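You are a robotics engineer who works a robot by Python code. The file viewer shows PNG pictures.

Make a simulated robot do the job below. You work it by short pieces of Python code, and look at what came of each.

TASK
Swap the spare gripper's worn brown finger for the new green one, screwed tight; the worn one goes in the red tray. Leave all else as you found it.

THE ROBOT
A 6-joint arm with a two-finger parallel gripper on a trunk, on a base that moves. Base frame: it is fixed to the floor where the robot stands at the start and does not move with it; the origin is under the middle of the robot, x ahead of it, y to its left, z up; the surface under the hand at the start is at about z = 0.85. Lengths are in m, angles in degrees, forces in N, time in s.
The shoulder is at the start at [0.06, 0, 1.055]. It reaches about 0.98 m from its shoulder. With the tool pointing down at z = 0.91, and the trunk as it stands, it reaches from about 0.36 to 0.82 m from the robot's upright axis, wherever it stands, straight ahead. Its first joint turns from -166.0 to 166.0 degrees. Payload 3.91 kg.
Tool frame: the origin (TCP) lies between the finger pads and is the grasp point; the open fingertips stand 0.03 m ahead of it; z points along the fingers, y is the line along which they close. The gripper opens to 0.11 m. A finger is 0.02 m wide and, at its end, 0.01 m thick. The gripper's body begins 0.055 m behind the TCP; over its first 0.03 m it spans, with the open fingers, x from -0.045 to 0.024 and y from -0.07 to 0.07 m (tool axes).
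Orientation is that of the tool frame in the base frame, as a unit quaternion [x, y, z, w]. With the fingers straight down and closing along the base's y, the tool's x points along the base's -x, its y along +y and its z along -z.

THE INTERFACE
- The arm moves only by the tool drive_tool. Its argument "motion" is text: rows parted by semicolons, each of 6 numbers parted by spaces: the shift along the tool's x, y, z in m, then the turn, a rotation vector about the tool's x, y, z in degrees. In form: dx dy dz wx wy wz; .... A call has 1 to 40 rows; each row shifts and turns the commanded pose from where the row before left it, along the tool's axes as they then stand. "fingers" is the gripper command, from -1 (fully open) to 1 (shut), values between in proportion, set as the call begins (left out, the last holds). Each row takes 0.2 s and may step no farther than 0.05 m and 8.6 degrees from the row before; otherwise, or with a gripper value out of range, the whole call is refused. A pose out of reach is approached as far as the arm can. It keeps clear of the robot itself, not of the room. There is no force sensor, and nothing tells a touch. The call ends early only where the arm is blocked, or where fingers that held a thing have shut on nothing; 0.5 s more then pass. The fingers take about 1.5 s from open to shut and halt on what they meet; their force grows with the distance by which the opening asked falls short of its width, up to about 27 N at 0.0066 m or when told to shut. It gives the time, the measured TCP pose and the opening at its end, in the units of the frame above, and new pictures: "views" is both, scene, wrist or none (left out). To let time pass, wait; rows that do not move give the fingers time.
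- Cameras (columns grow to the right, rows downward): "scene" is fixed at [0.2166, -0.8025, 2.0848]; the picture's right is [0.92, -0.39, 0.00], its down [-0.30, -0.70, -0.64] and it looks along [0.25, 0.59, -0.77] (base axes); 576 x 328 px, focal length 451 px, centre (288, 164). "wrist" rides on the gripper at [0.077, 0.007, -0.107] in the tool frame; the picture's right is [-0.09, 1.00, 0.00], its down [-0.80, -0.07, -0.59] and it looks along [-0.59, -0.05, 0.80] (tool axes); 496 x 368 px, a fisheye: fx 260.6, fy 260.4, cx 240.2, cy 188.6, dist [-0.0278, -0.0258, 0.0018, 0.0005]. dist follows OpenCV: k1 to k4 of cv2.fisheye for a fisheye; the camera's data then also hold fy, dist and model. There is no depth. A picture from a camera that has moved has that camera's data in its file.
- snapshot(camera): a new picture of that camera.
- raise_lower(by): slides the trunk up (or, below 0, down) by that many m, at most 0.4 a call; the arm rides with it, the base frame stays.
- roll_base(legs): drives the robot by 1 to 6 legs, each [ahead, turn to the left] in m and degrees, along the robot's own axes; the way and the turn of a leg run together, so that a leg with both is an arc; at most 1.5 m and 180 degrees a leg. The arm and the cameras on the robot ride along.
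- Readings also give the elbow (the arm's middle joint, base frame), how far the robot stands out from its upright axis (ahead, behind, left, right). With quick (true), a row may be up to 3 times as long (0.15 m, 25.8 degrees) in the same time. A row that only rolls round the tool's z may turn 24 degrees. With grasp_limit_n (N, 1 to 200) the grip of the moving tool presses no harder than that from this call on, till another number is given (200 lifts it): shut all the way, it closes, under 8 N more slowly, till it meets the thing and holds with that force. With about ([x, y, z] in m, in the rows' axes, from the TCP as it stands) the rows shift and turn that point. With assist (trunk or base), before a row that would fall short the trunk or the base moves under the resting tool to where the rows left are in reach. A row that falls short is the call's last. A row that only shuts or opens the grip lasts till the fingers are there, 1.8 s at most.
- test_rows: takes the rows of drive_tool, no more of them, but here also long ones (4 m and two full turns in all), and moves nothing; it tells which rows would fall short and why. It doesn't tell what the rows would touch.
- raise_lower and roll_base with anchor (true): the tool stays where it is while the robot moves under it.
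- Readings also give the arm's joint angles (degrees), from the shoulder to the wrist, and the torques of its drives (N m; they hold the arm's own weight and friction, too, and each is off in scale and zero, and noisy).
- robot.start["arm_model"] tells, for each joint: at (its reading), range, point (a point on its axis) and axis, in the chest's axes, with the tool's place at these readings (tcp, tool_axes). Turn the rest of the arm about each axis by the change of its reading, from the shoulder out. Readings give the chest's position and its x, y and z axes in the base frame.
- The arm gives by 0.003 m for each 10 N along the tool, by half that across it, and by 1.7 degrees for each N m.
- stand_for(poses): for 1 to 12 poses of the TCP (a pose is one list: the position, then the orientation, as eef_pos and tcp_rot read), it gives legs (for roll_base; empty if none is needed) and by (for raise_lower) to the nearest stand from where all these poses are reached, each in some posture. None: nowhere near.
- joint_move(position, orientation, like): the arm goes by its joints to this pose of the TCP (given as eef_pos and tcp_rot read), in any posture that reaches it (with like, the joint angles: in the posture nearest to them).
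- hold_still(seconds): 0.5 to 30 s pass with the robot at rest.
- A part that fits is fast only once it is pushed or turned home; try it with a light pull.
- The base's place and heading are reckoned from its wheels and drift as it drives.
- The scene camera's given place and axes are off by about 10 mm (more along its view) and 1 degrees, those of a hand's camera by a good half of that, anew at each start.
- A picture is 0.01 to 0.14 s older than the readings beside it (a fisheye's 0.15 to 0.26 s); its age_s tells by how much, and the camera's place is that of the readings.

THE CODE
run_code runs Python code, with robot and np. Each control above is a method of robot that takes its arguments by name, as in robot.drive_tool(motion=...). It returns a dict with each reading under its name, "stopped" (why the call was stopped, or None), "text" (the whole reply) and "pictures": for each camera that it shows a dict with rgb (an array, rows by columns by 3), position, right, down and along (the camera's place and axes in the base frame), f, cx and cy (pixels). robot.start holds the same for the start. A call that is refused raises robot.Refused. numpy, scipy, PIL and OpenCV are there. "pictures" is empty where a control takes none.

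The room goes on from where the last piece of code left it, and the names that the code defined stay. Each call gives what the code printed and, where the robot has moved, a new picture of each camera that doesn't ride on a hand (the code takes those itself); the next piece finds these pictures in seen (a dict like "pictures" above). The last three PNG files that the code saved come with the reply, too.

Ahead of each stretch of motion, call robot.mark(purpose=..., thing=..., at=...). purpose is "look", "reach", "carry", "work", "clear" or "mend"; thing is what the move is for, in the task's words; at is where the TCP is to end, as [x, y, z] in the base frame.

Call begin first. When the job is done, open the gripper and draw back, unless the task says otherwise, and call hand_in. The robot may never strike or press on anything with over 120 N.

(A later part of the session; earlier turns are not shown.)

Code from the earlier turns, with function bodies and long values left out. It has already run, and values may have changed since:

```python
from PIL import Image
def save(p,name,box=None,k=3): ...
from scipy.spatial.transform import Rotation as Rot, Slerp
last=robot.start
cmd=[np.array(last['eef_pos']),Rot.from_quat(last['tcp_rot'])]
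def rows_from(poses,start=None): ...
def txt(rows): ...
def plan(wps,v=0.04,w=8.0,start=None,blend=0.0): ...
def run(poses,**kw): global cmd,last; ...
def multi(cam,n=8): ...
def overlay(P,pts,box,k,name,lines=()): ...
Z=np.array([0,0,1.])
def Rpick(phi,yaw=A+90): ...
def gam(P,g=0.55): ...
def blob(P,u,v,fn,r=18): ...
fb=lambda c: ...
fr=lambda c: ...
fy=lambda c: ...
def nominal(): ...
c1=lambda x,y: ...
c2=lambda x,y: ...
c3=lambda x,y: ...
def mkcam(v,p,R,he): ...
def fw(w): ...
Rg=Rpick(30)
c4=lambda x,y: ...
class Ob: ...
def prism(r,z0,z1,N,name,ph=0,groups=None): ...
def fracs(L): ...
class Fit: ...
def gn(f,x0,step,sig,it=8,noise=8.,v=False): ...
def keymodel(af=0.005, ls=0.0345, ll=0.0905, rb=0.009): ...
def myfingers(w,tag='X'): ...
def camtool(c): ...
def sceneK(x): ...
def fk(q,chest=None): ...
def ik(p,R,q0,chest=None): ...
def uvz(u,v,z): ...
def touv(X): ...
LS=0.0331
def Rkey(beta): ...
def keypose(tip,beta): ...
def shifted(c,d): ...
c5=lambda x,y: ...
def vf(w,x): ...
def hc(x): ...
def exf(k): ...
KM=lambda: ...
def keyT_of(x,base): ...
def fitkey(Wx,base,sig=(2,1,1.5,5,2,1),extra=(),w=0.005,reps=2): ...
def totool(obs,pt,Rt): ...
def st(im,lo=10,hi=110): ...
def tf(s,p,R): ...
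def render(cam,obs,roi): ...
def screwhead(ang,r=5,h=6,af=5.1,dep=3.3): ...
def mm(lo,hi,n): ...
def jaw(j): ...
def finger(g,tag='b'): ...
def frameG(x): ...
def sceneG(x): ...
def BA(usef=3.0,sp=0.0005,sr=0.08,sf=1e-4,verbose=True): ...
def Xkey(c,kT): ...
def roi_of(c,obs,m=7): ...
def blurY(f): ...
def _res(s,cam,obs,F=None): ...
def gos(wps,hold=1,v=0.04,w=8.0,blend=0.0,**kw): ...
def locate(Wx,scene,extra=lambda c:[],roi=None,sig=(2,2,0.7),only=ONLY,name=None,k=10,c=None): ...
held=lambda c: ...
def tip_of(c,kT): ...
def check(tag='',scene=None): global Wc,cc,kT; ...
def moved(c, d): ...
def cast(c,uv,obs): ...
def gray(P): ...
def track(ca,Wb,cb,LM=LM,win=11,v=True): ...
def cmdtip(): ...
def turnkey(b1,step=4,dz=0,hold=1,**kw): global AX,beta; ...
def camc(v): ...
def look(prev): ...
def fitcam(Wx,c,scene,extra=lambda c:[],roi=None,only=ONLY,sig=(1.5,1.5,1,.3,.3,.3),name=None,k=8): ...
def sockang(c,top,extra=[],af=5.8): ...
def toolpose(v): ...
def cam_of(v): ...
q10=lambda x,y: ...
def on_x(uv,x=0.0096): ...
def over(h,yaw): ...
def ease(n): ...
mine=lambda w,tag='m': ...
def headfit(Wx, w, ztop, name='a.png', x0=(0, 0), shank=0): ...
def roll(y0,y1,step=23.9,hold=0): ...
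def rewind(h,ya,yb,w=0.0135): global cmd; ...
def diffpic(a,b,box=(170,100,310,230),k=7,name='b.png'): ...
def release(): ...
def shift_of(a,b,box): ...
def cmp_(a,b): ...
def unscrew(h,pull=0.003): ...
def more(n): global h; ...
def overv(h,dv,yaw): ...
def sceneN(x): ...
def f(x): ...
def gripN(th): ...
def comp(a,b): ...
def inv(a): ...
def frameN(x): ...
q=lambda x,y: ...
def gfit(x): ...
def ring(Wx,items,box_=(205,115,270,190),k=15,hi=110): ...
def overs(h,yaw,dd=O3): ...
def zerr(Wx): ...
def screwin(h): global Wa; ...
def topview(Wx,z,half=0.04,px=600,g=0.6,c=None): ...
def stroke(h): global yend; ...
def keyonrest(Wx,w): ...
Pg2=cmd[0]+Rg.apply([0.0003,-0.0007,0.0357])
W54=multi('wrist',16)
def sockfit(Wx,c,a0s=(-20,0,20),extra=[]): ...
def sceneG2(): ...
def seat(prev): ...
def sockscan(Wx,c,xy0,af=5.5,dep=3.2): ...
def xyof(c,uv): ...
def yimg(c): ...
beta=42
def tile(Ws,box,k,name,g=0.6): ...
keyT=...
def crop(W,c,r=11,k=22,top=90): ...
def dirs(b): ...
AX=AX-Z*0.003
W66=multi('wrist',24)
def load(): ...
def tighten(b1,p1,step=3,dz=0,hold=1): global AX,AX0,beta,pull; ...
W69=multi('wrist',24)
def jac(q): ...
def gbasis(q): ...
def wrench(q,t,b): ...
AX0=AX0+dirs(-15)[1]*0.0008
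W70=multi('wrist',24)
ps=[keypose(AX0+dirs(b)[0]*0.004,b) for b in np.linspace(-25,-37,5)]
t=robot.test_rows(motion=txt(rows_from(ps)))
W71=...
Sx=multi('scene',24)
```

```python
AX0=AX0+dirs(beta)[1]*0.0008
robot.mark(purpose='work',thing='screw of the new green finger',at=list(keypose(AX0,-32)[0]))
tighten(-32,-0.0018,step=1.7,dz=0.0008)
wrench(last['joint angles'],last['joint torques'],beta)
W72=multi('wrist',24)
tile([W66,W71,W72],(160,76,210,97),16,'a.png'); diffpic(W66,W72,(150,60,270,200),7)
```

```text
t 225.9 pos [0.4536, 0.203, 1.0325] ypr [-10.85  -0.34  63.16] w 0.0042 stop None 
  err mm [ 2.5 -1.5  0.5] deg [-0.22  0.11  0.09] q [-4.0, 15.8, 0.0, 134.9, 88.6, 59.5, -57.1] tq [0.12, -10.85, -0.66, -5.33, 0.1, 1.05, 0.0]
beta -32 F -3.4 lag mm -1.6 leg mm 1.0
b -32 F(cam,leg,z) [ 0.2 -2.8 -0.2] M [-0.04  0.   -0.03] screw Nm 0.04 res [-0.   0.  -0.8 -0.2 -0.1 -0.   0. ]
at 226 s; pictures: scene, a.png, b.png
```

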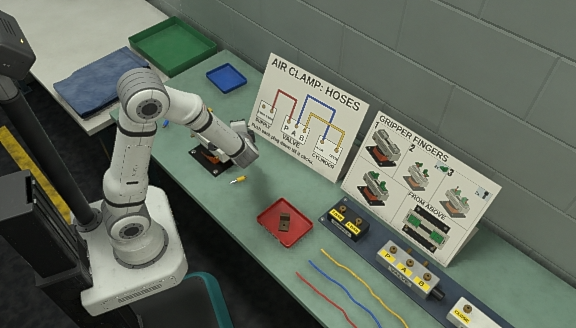

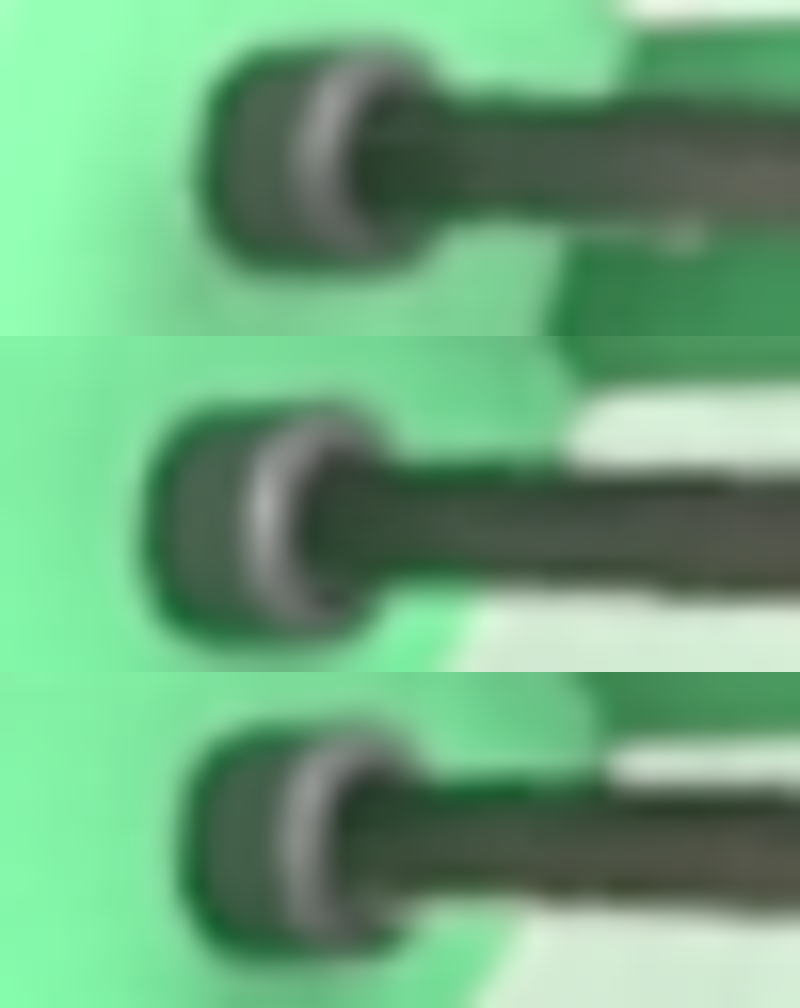

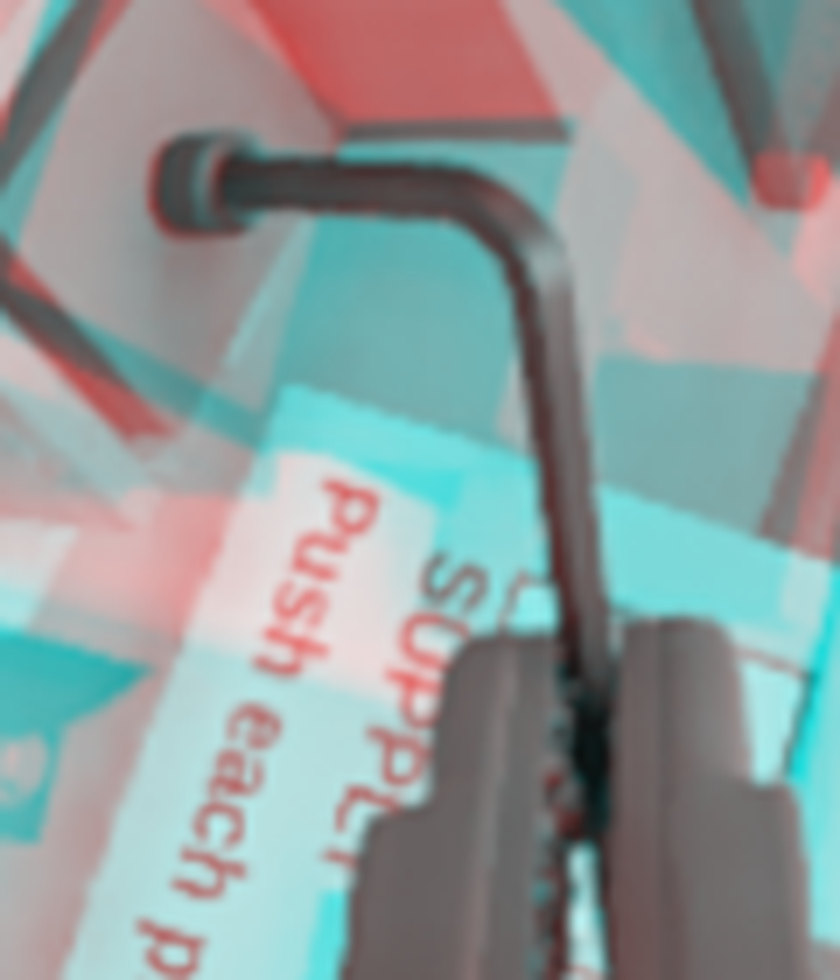

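```python
print(touv(Pg2),touv(Rg.apply([0,0,1])),touv(Rg.apply([1,0,0])),touv(cmd[0]),touv(cmd[1].apply([0,0,1])),touv(cmd[1].apply([1,0,0])),np.degrees((cmd[1].inv()*Rg).magnitude()))
sl=Slerp([0,1],Rot.concatenate([cmd[1],Rg]))
lift=[(cmd[0]+Z*d,cmd[1]) for d in (0.002,0.005,0.012,0.024)]
wps=[(cmd[0]+Z*0.055,sl(0.06)),(uvz(0.50,0.18,1.095),sl(0.4)),(uvz(0.53,0.355,1.0),sl(0.8)),(Pg2+Z*0.025,Rg)]
pb=lift+plan(wps,0.04,8.0,start=lift[-1],blend=0.8)
print(len(pb),robot.test_rows(motion=txt(rows_from(pb)))['text'])
pts={'tip':keyT[0]+keyT[1].apply([LS,0,0]),'end':keyT[0]+keyT[1].apply([0,.09,0]),'cam':[0.1,0.007,-0.107],'b1':[0,-.07,-.055],'b2':[0,.07,-.055],'wrist':[0,0,-.205]}
for p,R in pb[::2]: print(touv(p).round(3),{k:touv(p+R.apply(v)).round(3).tolist() for k,v in pts.items()})
```

```text
[0.5386 0.378  0.8836] [ 0.5    0.    -0.866] [-0. -1. -0.] [0.4946 0.0267 1.032 ] [ 0.4797  0.7546 -0.4477] [-0.8458  0.5335 -0.007 ] 141.04326231681452
23 every row is in reach
[0.495 0.027 1.034] {'tip': [0.463, 0.073, 0.99], 'end': [0.539, 0.025, 1.023], 'cam': [0.36, 0.002, 1.087], 'b1': [0.452, -0.042, 0.996], 'b2': [0.485, 0.012, 1.121], 'wrist': [0.396, -0.128, 1.126]}
[0.495 0.027 1.044] {'tip': [0.463, 0.073, 1.0], 'end': [0.539, 0.025, 1.033], 'cam': [0.36, 0.002, 1.097], 'b1': [0.452, -0.042, 1.006], 'b2': [0.485, 0.012, 1.131], 'wrist': [0.396, -0.128, 1.136]}
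[0.495 0.027 1.07 ] {'tip': [0.462, 0.07, 1.023], 'end': [0.54, 0.027, 1.06], 'cam': [0.36, -0.001, 1.122], 'b1': [0.456, -0.045, 1.035], 'b2': [0.483, 0.015, 1.158], 'wrist': [0.401, -0.128, 1.167]}
[0.496 0.062 1.089] {'tip': [0.463, 0.09, 1.032], 'end': [0.541, 0.069, 1.083], 'cam': [0.363, 0.02, 1.133], 'b1': [0.474, -0.02, 1.064], 'b2': [0.476, 0.065, 1.176], 'wrist': [0.418, -0.088, 1.205]}
[0.498 0.112 1.091] {'tip': [0.467, 0.123, 1.028], 'end': [0.542, 0.126, 1.088], 'cam': [0.369, 0.055, 1.132], 'b1': [0.492, 0.024, 1.082], 'b2': [0.468, 0.126, 1.174], 'wrist': [0.432, -0.027, 1.227]}
[0.499 0.162 1.094] {'tip': [0.475, 0.156, 1.027], 'end': [0.541, 0.183, 1.092], 'cam': [0.378, 0.09, 1.133], 'b1': [0.51, 0.074, 1.101], 'b2': [0.458, 0.185, 1.17], 'wrist': [0.442, 0.04, 1.248]}
[0.505 0.212 1.078] {'tip': [0.491, 0.189, 1.012], 'end': [0.543, 0.238, 1.075], 'cam': [0.394, 0.127, 1.12], 'b1': [0.529, 0.129, 1.102], 'b2': [0.453, 0.239, 1.144], 'wrist': [0.451, 0.109, 1.247]}
[0.514 0.26  1.051] {'tip': [0.511, 0.224, 0.99], 'end': [0.546, 0.293, 1.047], 'cam': [0.413, 0.165, 1.1], 'b1': [0.547, 0.189, 1.093], 'b2': [0.45, 0.289, 1.107], 'wrist': [0.457, 0.181, 1.232]}
[0.522 0.309 1.025] {'tip': [0.532, 0.263, 0.971], 'end': [0.549, 0.345, 1.017], 'cam': [0.433, 0.207, 1.082], 'b1': [0.562, 0.253, 1.082], 'b2': [0.449, 0.334, 1.068], 'wrist': [0.459, 0.253, 1.212]}
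[0.53  0.352 0.995] {'tip': [0.553, 0.3, 0.952], 'end': [0.552, 0.391, 0.983], 'cam': [0.453, 0.248, 1.063], 'b1': [0.571, 0.316, 1.065], 'b2': [0.449, 0.371, 1.026], 'wrist': [0.455, 0.319, 1.183]}
[0.535 0.368 0.947] {'tip': [0.571, 0.315, 0.916], 'end': [0.551, 0.408, 0.929], 'cam': [0.469, 0.265, 1.026], 'b1': [0.573, 0.353, 1.025], 'b2': [0.449, 0.378, 0.967], 'wrist': [0.446, 0.356, 1.131]}
[0.539 0.378 0.909] {'tip': [0.584, 0.326, 0.889], 'end': [0.551, 0.416, 0.887], 'cam': [0.479, 0.278, 0.998], 'b1': [0.572, 0.378, 0.991], 'b2': [0.451, 0.378, 0.921], 'wrist': [0.436, 0.378, 1.086]}
at 226 s; pictures: scene
```

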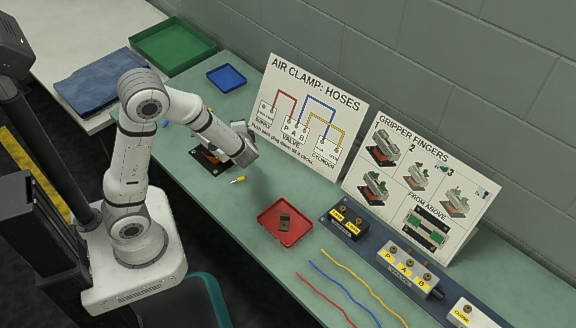

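```python
wps=[(cmd[0]+Z*0.068,sl(0.08)),(uvz(0.505,0.20,1.108),sl(0.44)),(uvz(0.53,0.36,1.0),sl(0.82)),(Pg2+Z*0.02,Rg)]
pb=lift+plan(wps,0.04,8.0,start=lift[-1],blend=0.8)
qq=np.array(last['joint angles']); Qs=[]
for p,R in pb: qq,e=ik(p,R,qq); Qs.append(qq)
print(np.abs(np.diff(Qs,axis=0)).max(0).round(1),np.min(Qs,0).round(),np.max(Qs,0).round())
t=robot.test_rows(motion=txt(rows_from(pb)))['text']; print(t)
assert t.startswith('every') and np.abs(np.diff(Qs,axis=0)).max()<20
robot.mark(purpose='carry',thing='hex key',at=list(Pg2))
run(pb[:4]); W73=multi('wrist',12); save(gam(W73),'a.png',(100,30,290,210),5)
if not last['stopped'] and last['gripper_width']>0.003:
    run(pb[4:]+[pb[-1]]); W74=multi('wrist',16); save(gam(W74),'b.png',(120,30,330,240),4.5); save(gam(W54),'c.png',(120,30,330,240),4.5)
```

```text
[ 5.1  3.8  0.   2.8 11.2  3.7  5.2] [-68.   5.   0. 100. -51.  28. -57.] [ -4.  39.   0. 136.  89.  60.  -0.]
every row is in reach
t 227.2 pos [0.452, 0.2052, 1.0577] ypr [-10.85  -0.33  63.26] w 0.0042 stop None 
  err mm [0.9 0.7 1.7] deg [-0.12  0.1   0.1 ] q [-4.1, 12.6, 0.0, 134.1, 86.4, 59.7, -52.4] tq [0.86, -10.78, -0.53, -7.72, 0.54, 0.96, 0.0]
t 231.4 pos [0.3659, 0.5498, 0.9037] ypr [111.37  -0.13 -29.8 ] w 0.0041 stop None 
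  err mm [1.4 1.9 0.1] deg [0.05 0.24 0.07] q [-67.6, 39.7, 0.0, 100.0, -50.4, 27.7, -0.9] tq [0.59, -20.6, -1.09, -8.87, -0.12, -0.06, -0.11]
at 231 s; pictures: scene, a.png, b.png, c.png
```

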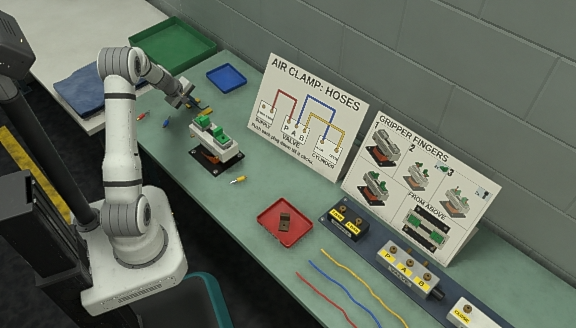

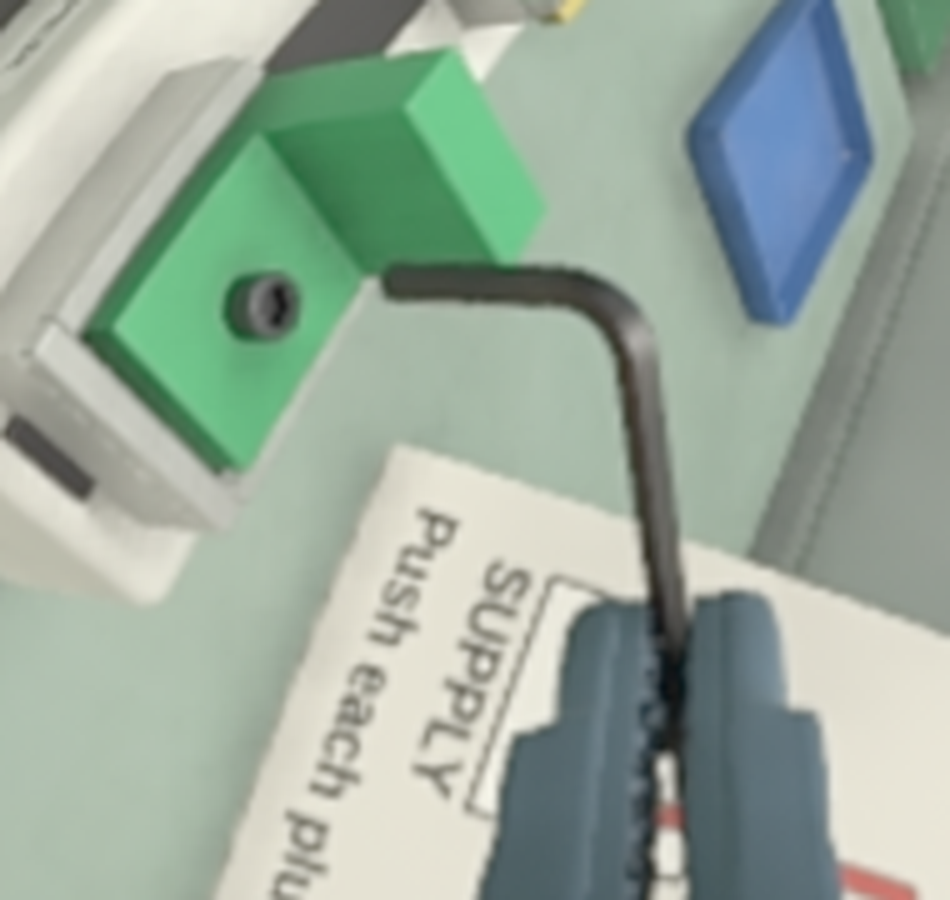

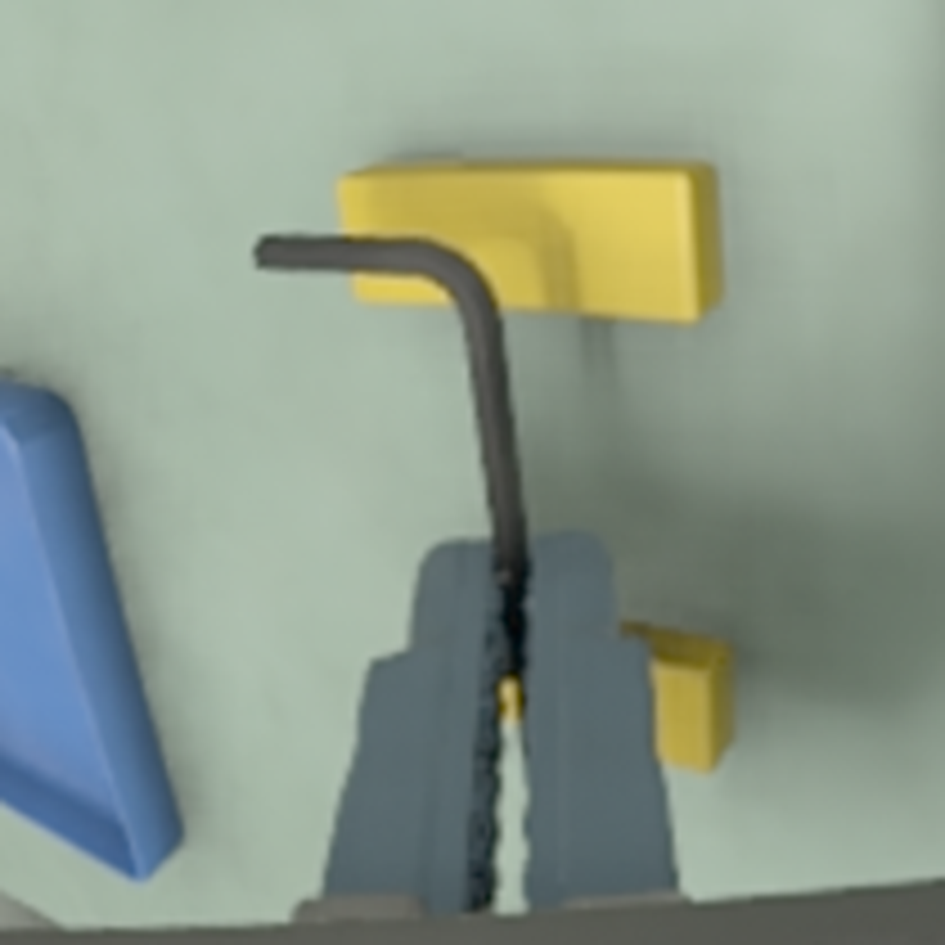

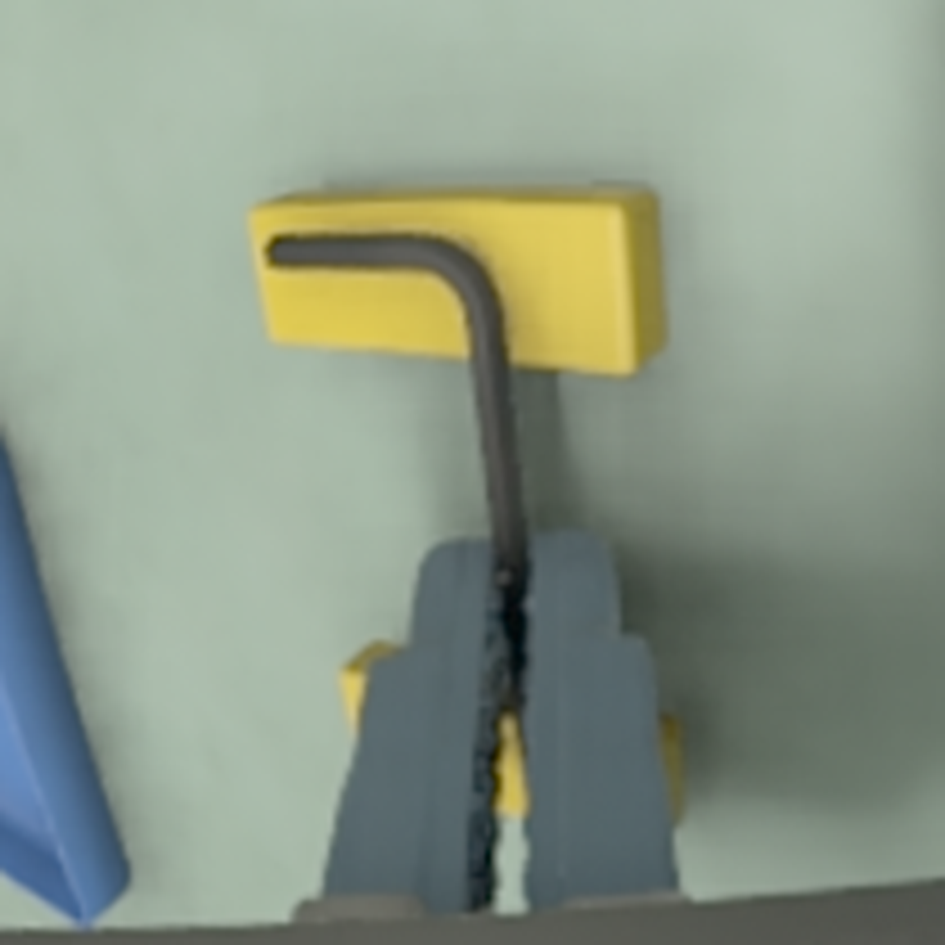

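```python
ps=[(Pg2+Z*d,Rg) for d in (0.013,0.007,0.003,0.0014)]
run(ps+[ps[-1]])
W75=multi('wrist',16); diffpic(W54,W75,(120,30,330,240),4.5,'a.png')
print(fw(0.0125))
```

```text
t 232.5 pos [0.3662, 0.5487, 0.8868] ypr [111.16  -0.59 -29.96] w 0.0042 stop None 
  err mm [1.7 0.8 1.8] deg [ 0.53  0.25 -0.14] q [-67.6, 41.3, 0.0, 100.3, -53.6, 26.3, 2.8] tq [0.09, -18.14, -0.86, -6.91, -0.1, -0.09, -0.08]
0.7727272727272727
at 233 s; pictures: scene, a.png
```

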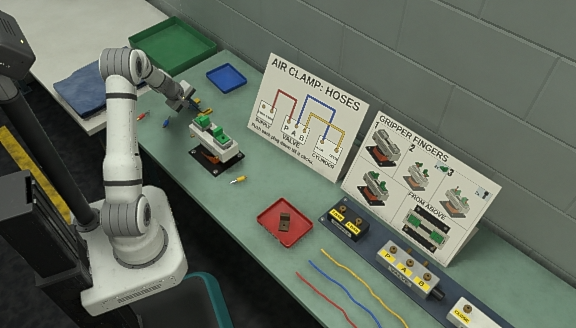

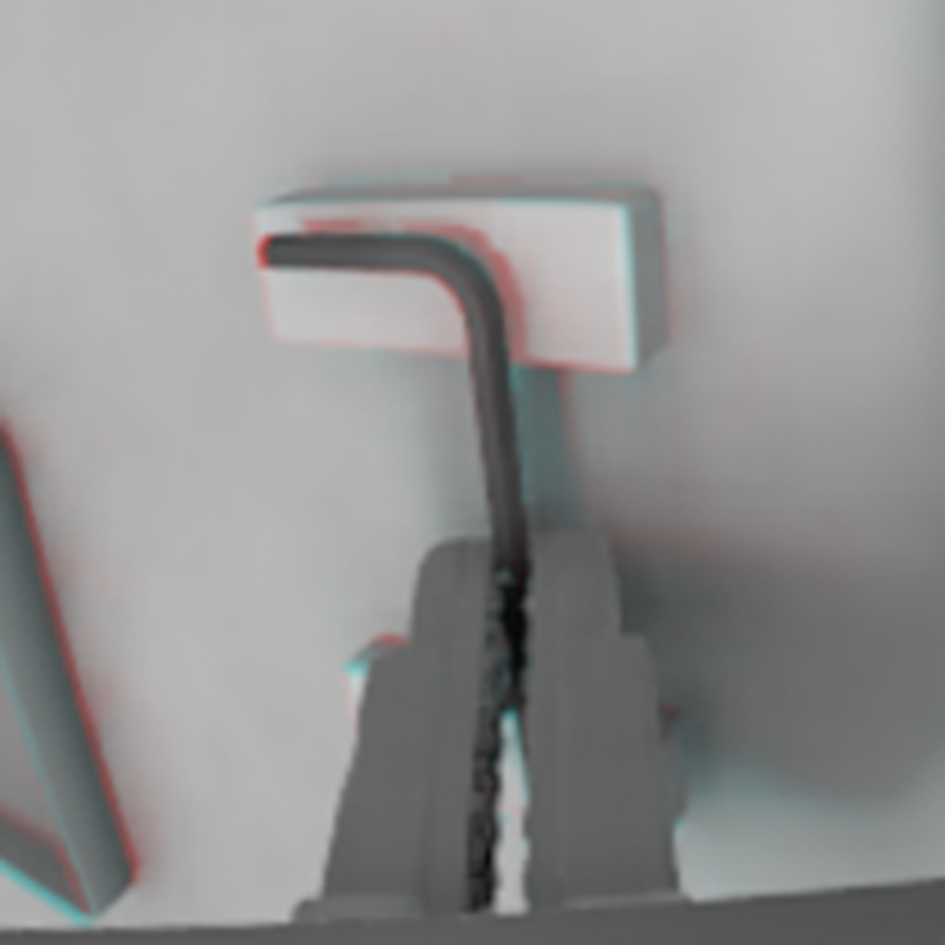

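```python
tz=Rg.apply([0,0,1]); p0=cmd[0].copy()
robot.mark(purpose='clear',thing='hex key',at=list(p0-tz*0.04))
run([(p0,Rg),(p0+Z*0.0003,Rg)],fingers=fw(0.0125))
W76=multi('wrist',8); save(gam(W76),'a.png',(120,30,330,240),4.5)
print(last['gripper_width'])
if last['gripper_width']>0.010:
    run([(p0+Z*0.0005-tz*d,Rg) for d in (0.005,0.016,0.04)])
    W77=multi('wrist',8); save(gam(W77),'b.png',(120,30,330,240),4.5)
```

```text
t 233.3 pos [0.3655, 0.5488, 0.8846] ypr [111.28   0.23 -30.05] w 0.0125 stop None 
  err mm [ 1.   0.9 -0.7] deg [-0.2  -0.13 -0.02] q [-67.7, 41.6, 0.0, 99.9, -53.4, 27.0, 2.5] tq [0.32, -20.14, -0.86, -8.35, -0.13, 0.12, -0.08]
0.0125
t 234.4 pos [0.3468, 0.5419, 0.92] ypr [111.28   0.23 -30.05] w 0.0125 stop None 
  err mm [ 0.9  1.3 -0.1] deg [-0.2  -0.13 -0.02] q [-69.3, 36.7, 0.0, 102.5, -50.0, 29.2, -0.1] tq [1.07, -19.19, -0.85, -8.88, -0.15, 0.08, -0.1]
at 234 s; pictures: scene, a.png, b.png
```

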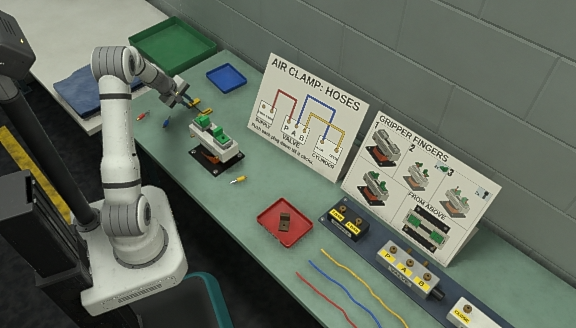

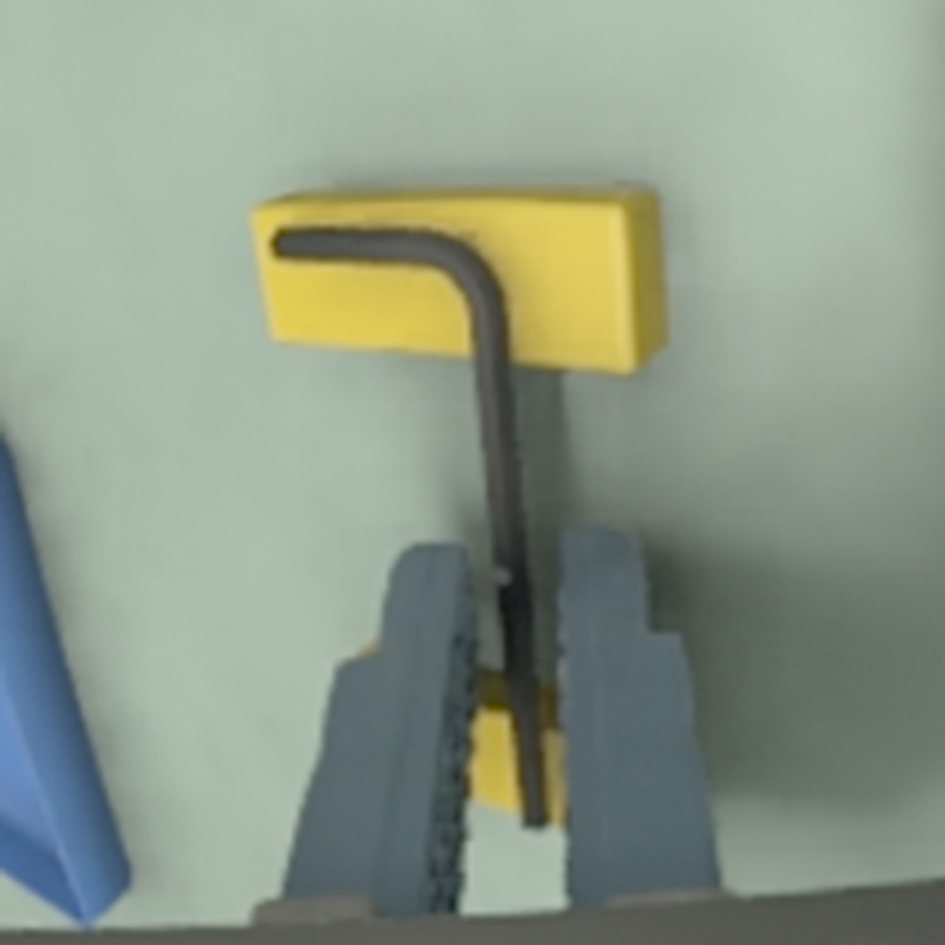

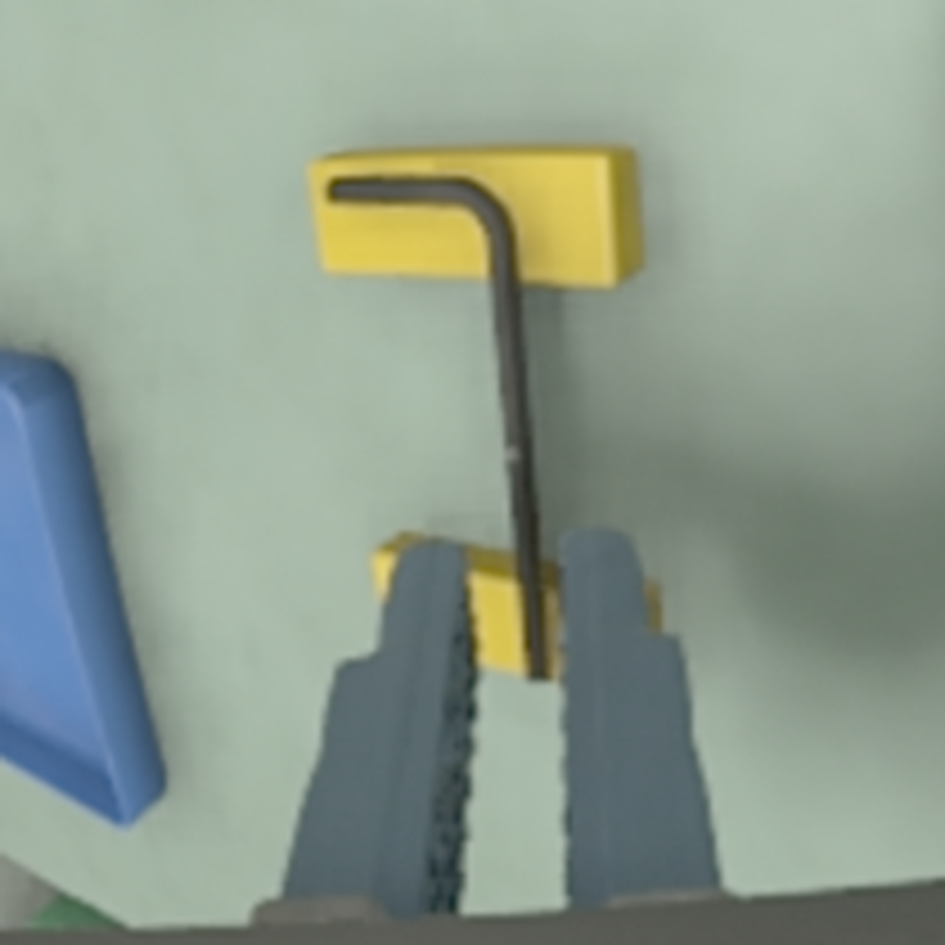

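```python
Pe=uvz(0.46,0.378,1.10)
ps=plan([(Pe,Rg)],0.035); t=robot.test_rows(motion=txt(rows_from(ps)))['text']; print(t); assert t.startswith('every')
robot.mark(purpose='clear',thing='hex key',at=list(Pe))
run(ps,fingers=-1)
We=multi('wrist',12); save(gam(We),'a.png',None,2.2)
Se=multi('scene',16); S0=robot.start['pictures']['scene']
box=(100,20,380,270)
Image.fromarray(np.concatenate([np.array(Image.fromarray(np.asarray(s['rgb']).astype(np.uint8)).crop(box).resize((840,750),Image.LANCZOS)) for s in (S0,Se)],1)).save('b.png')
diffpic(S0,Se,(0,0,576,328),2.2,'c.png')
```

```text
every row is in reach
t 236.2 pos [0.2911, 0.5187, 1.1003] ypr [111.3   -0.09 -30.13] w 0.1099 stop None 
  err mm [-0.2 -0.6  0.3] deg [ 0.13 -0.09 -0.  ] q [-74.3, 17.8, 0.0, 101.2, -33.3, 46.8, -17.0] tq [0.38, -15.12, -0.98, -10.51, -0.24, -0.16, -0.13]
at 236 s; pictures: scene, a.png, b.png, c.png
```

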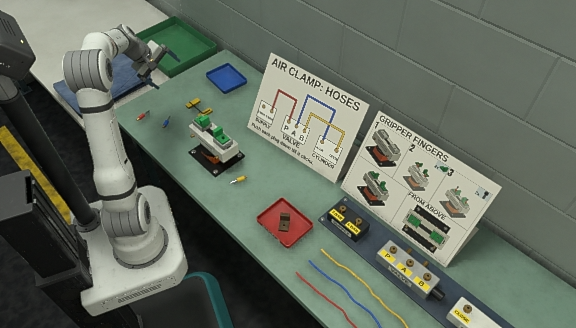

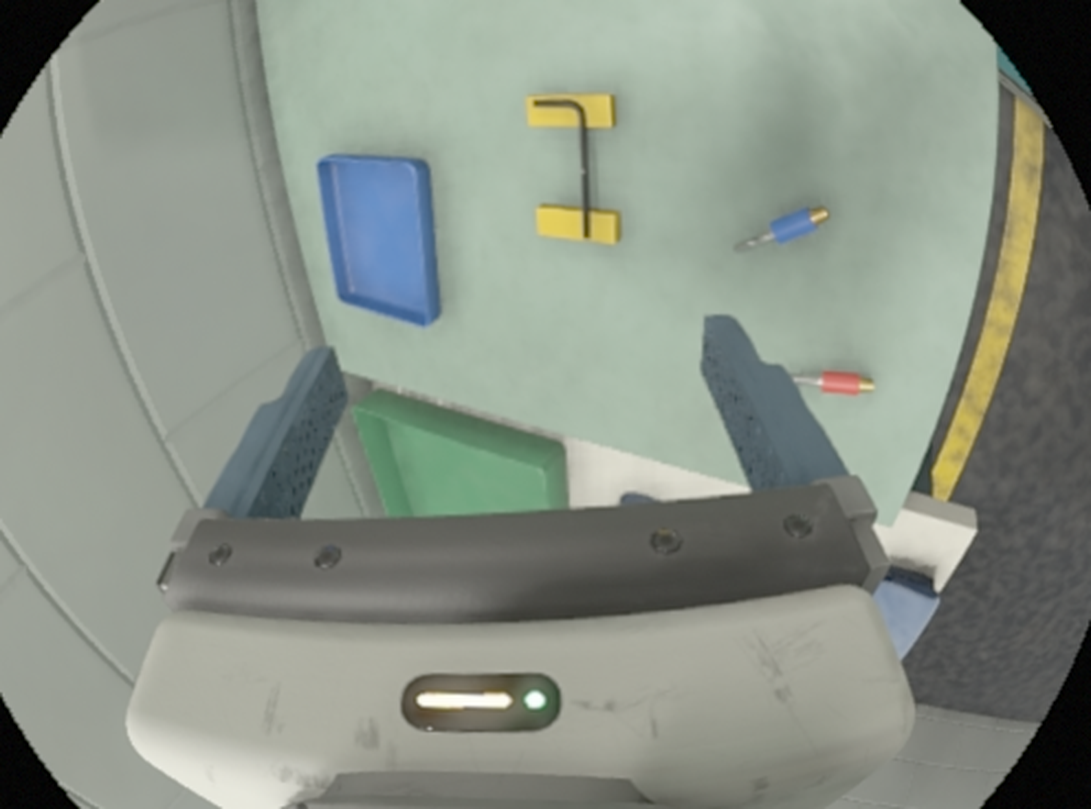

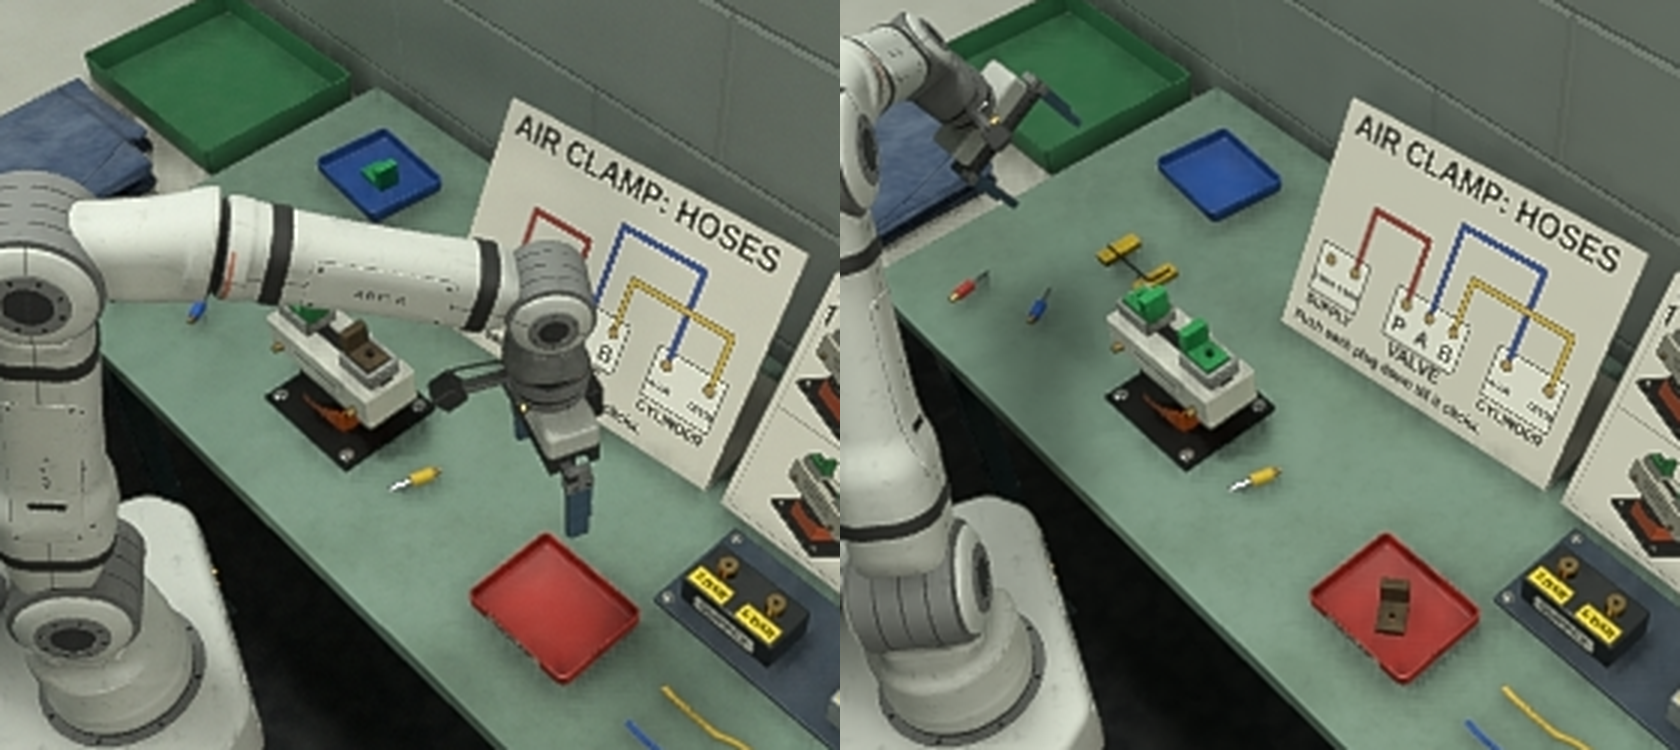

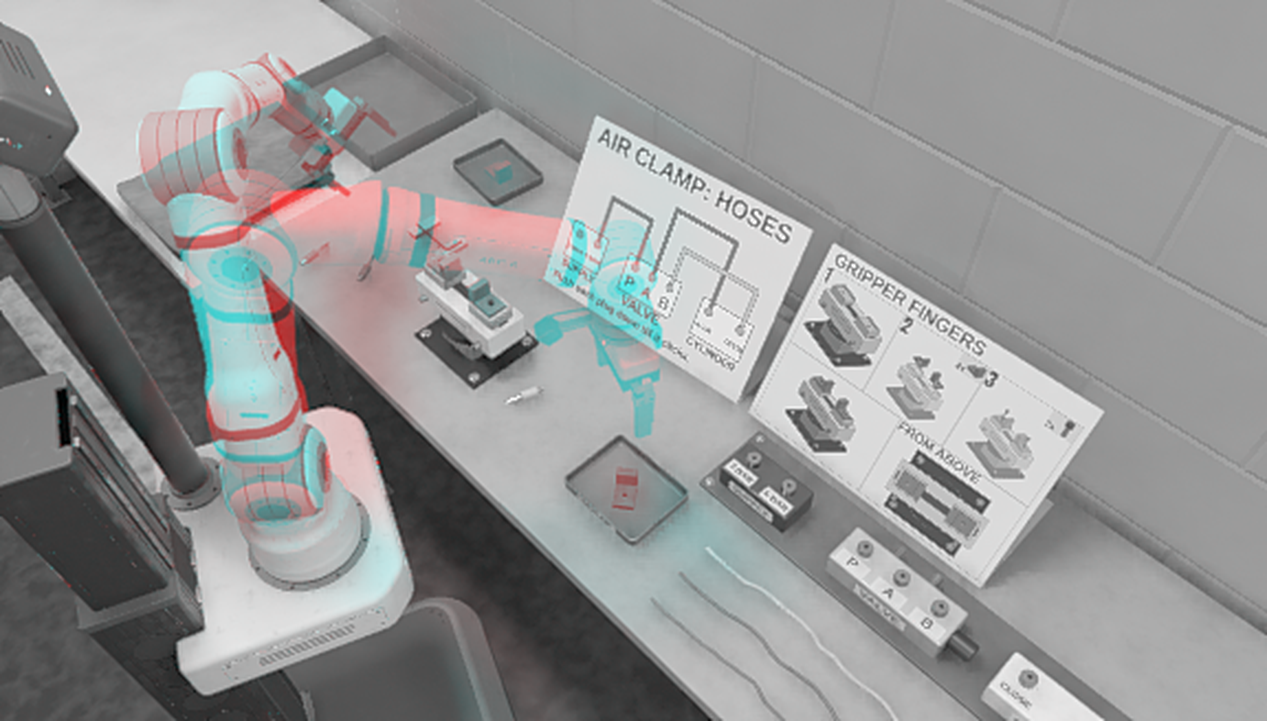

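Request:
hand_in()

```text
Handed in.
```

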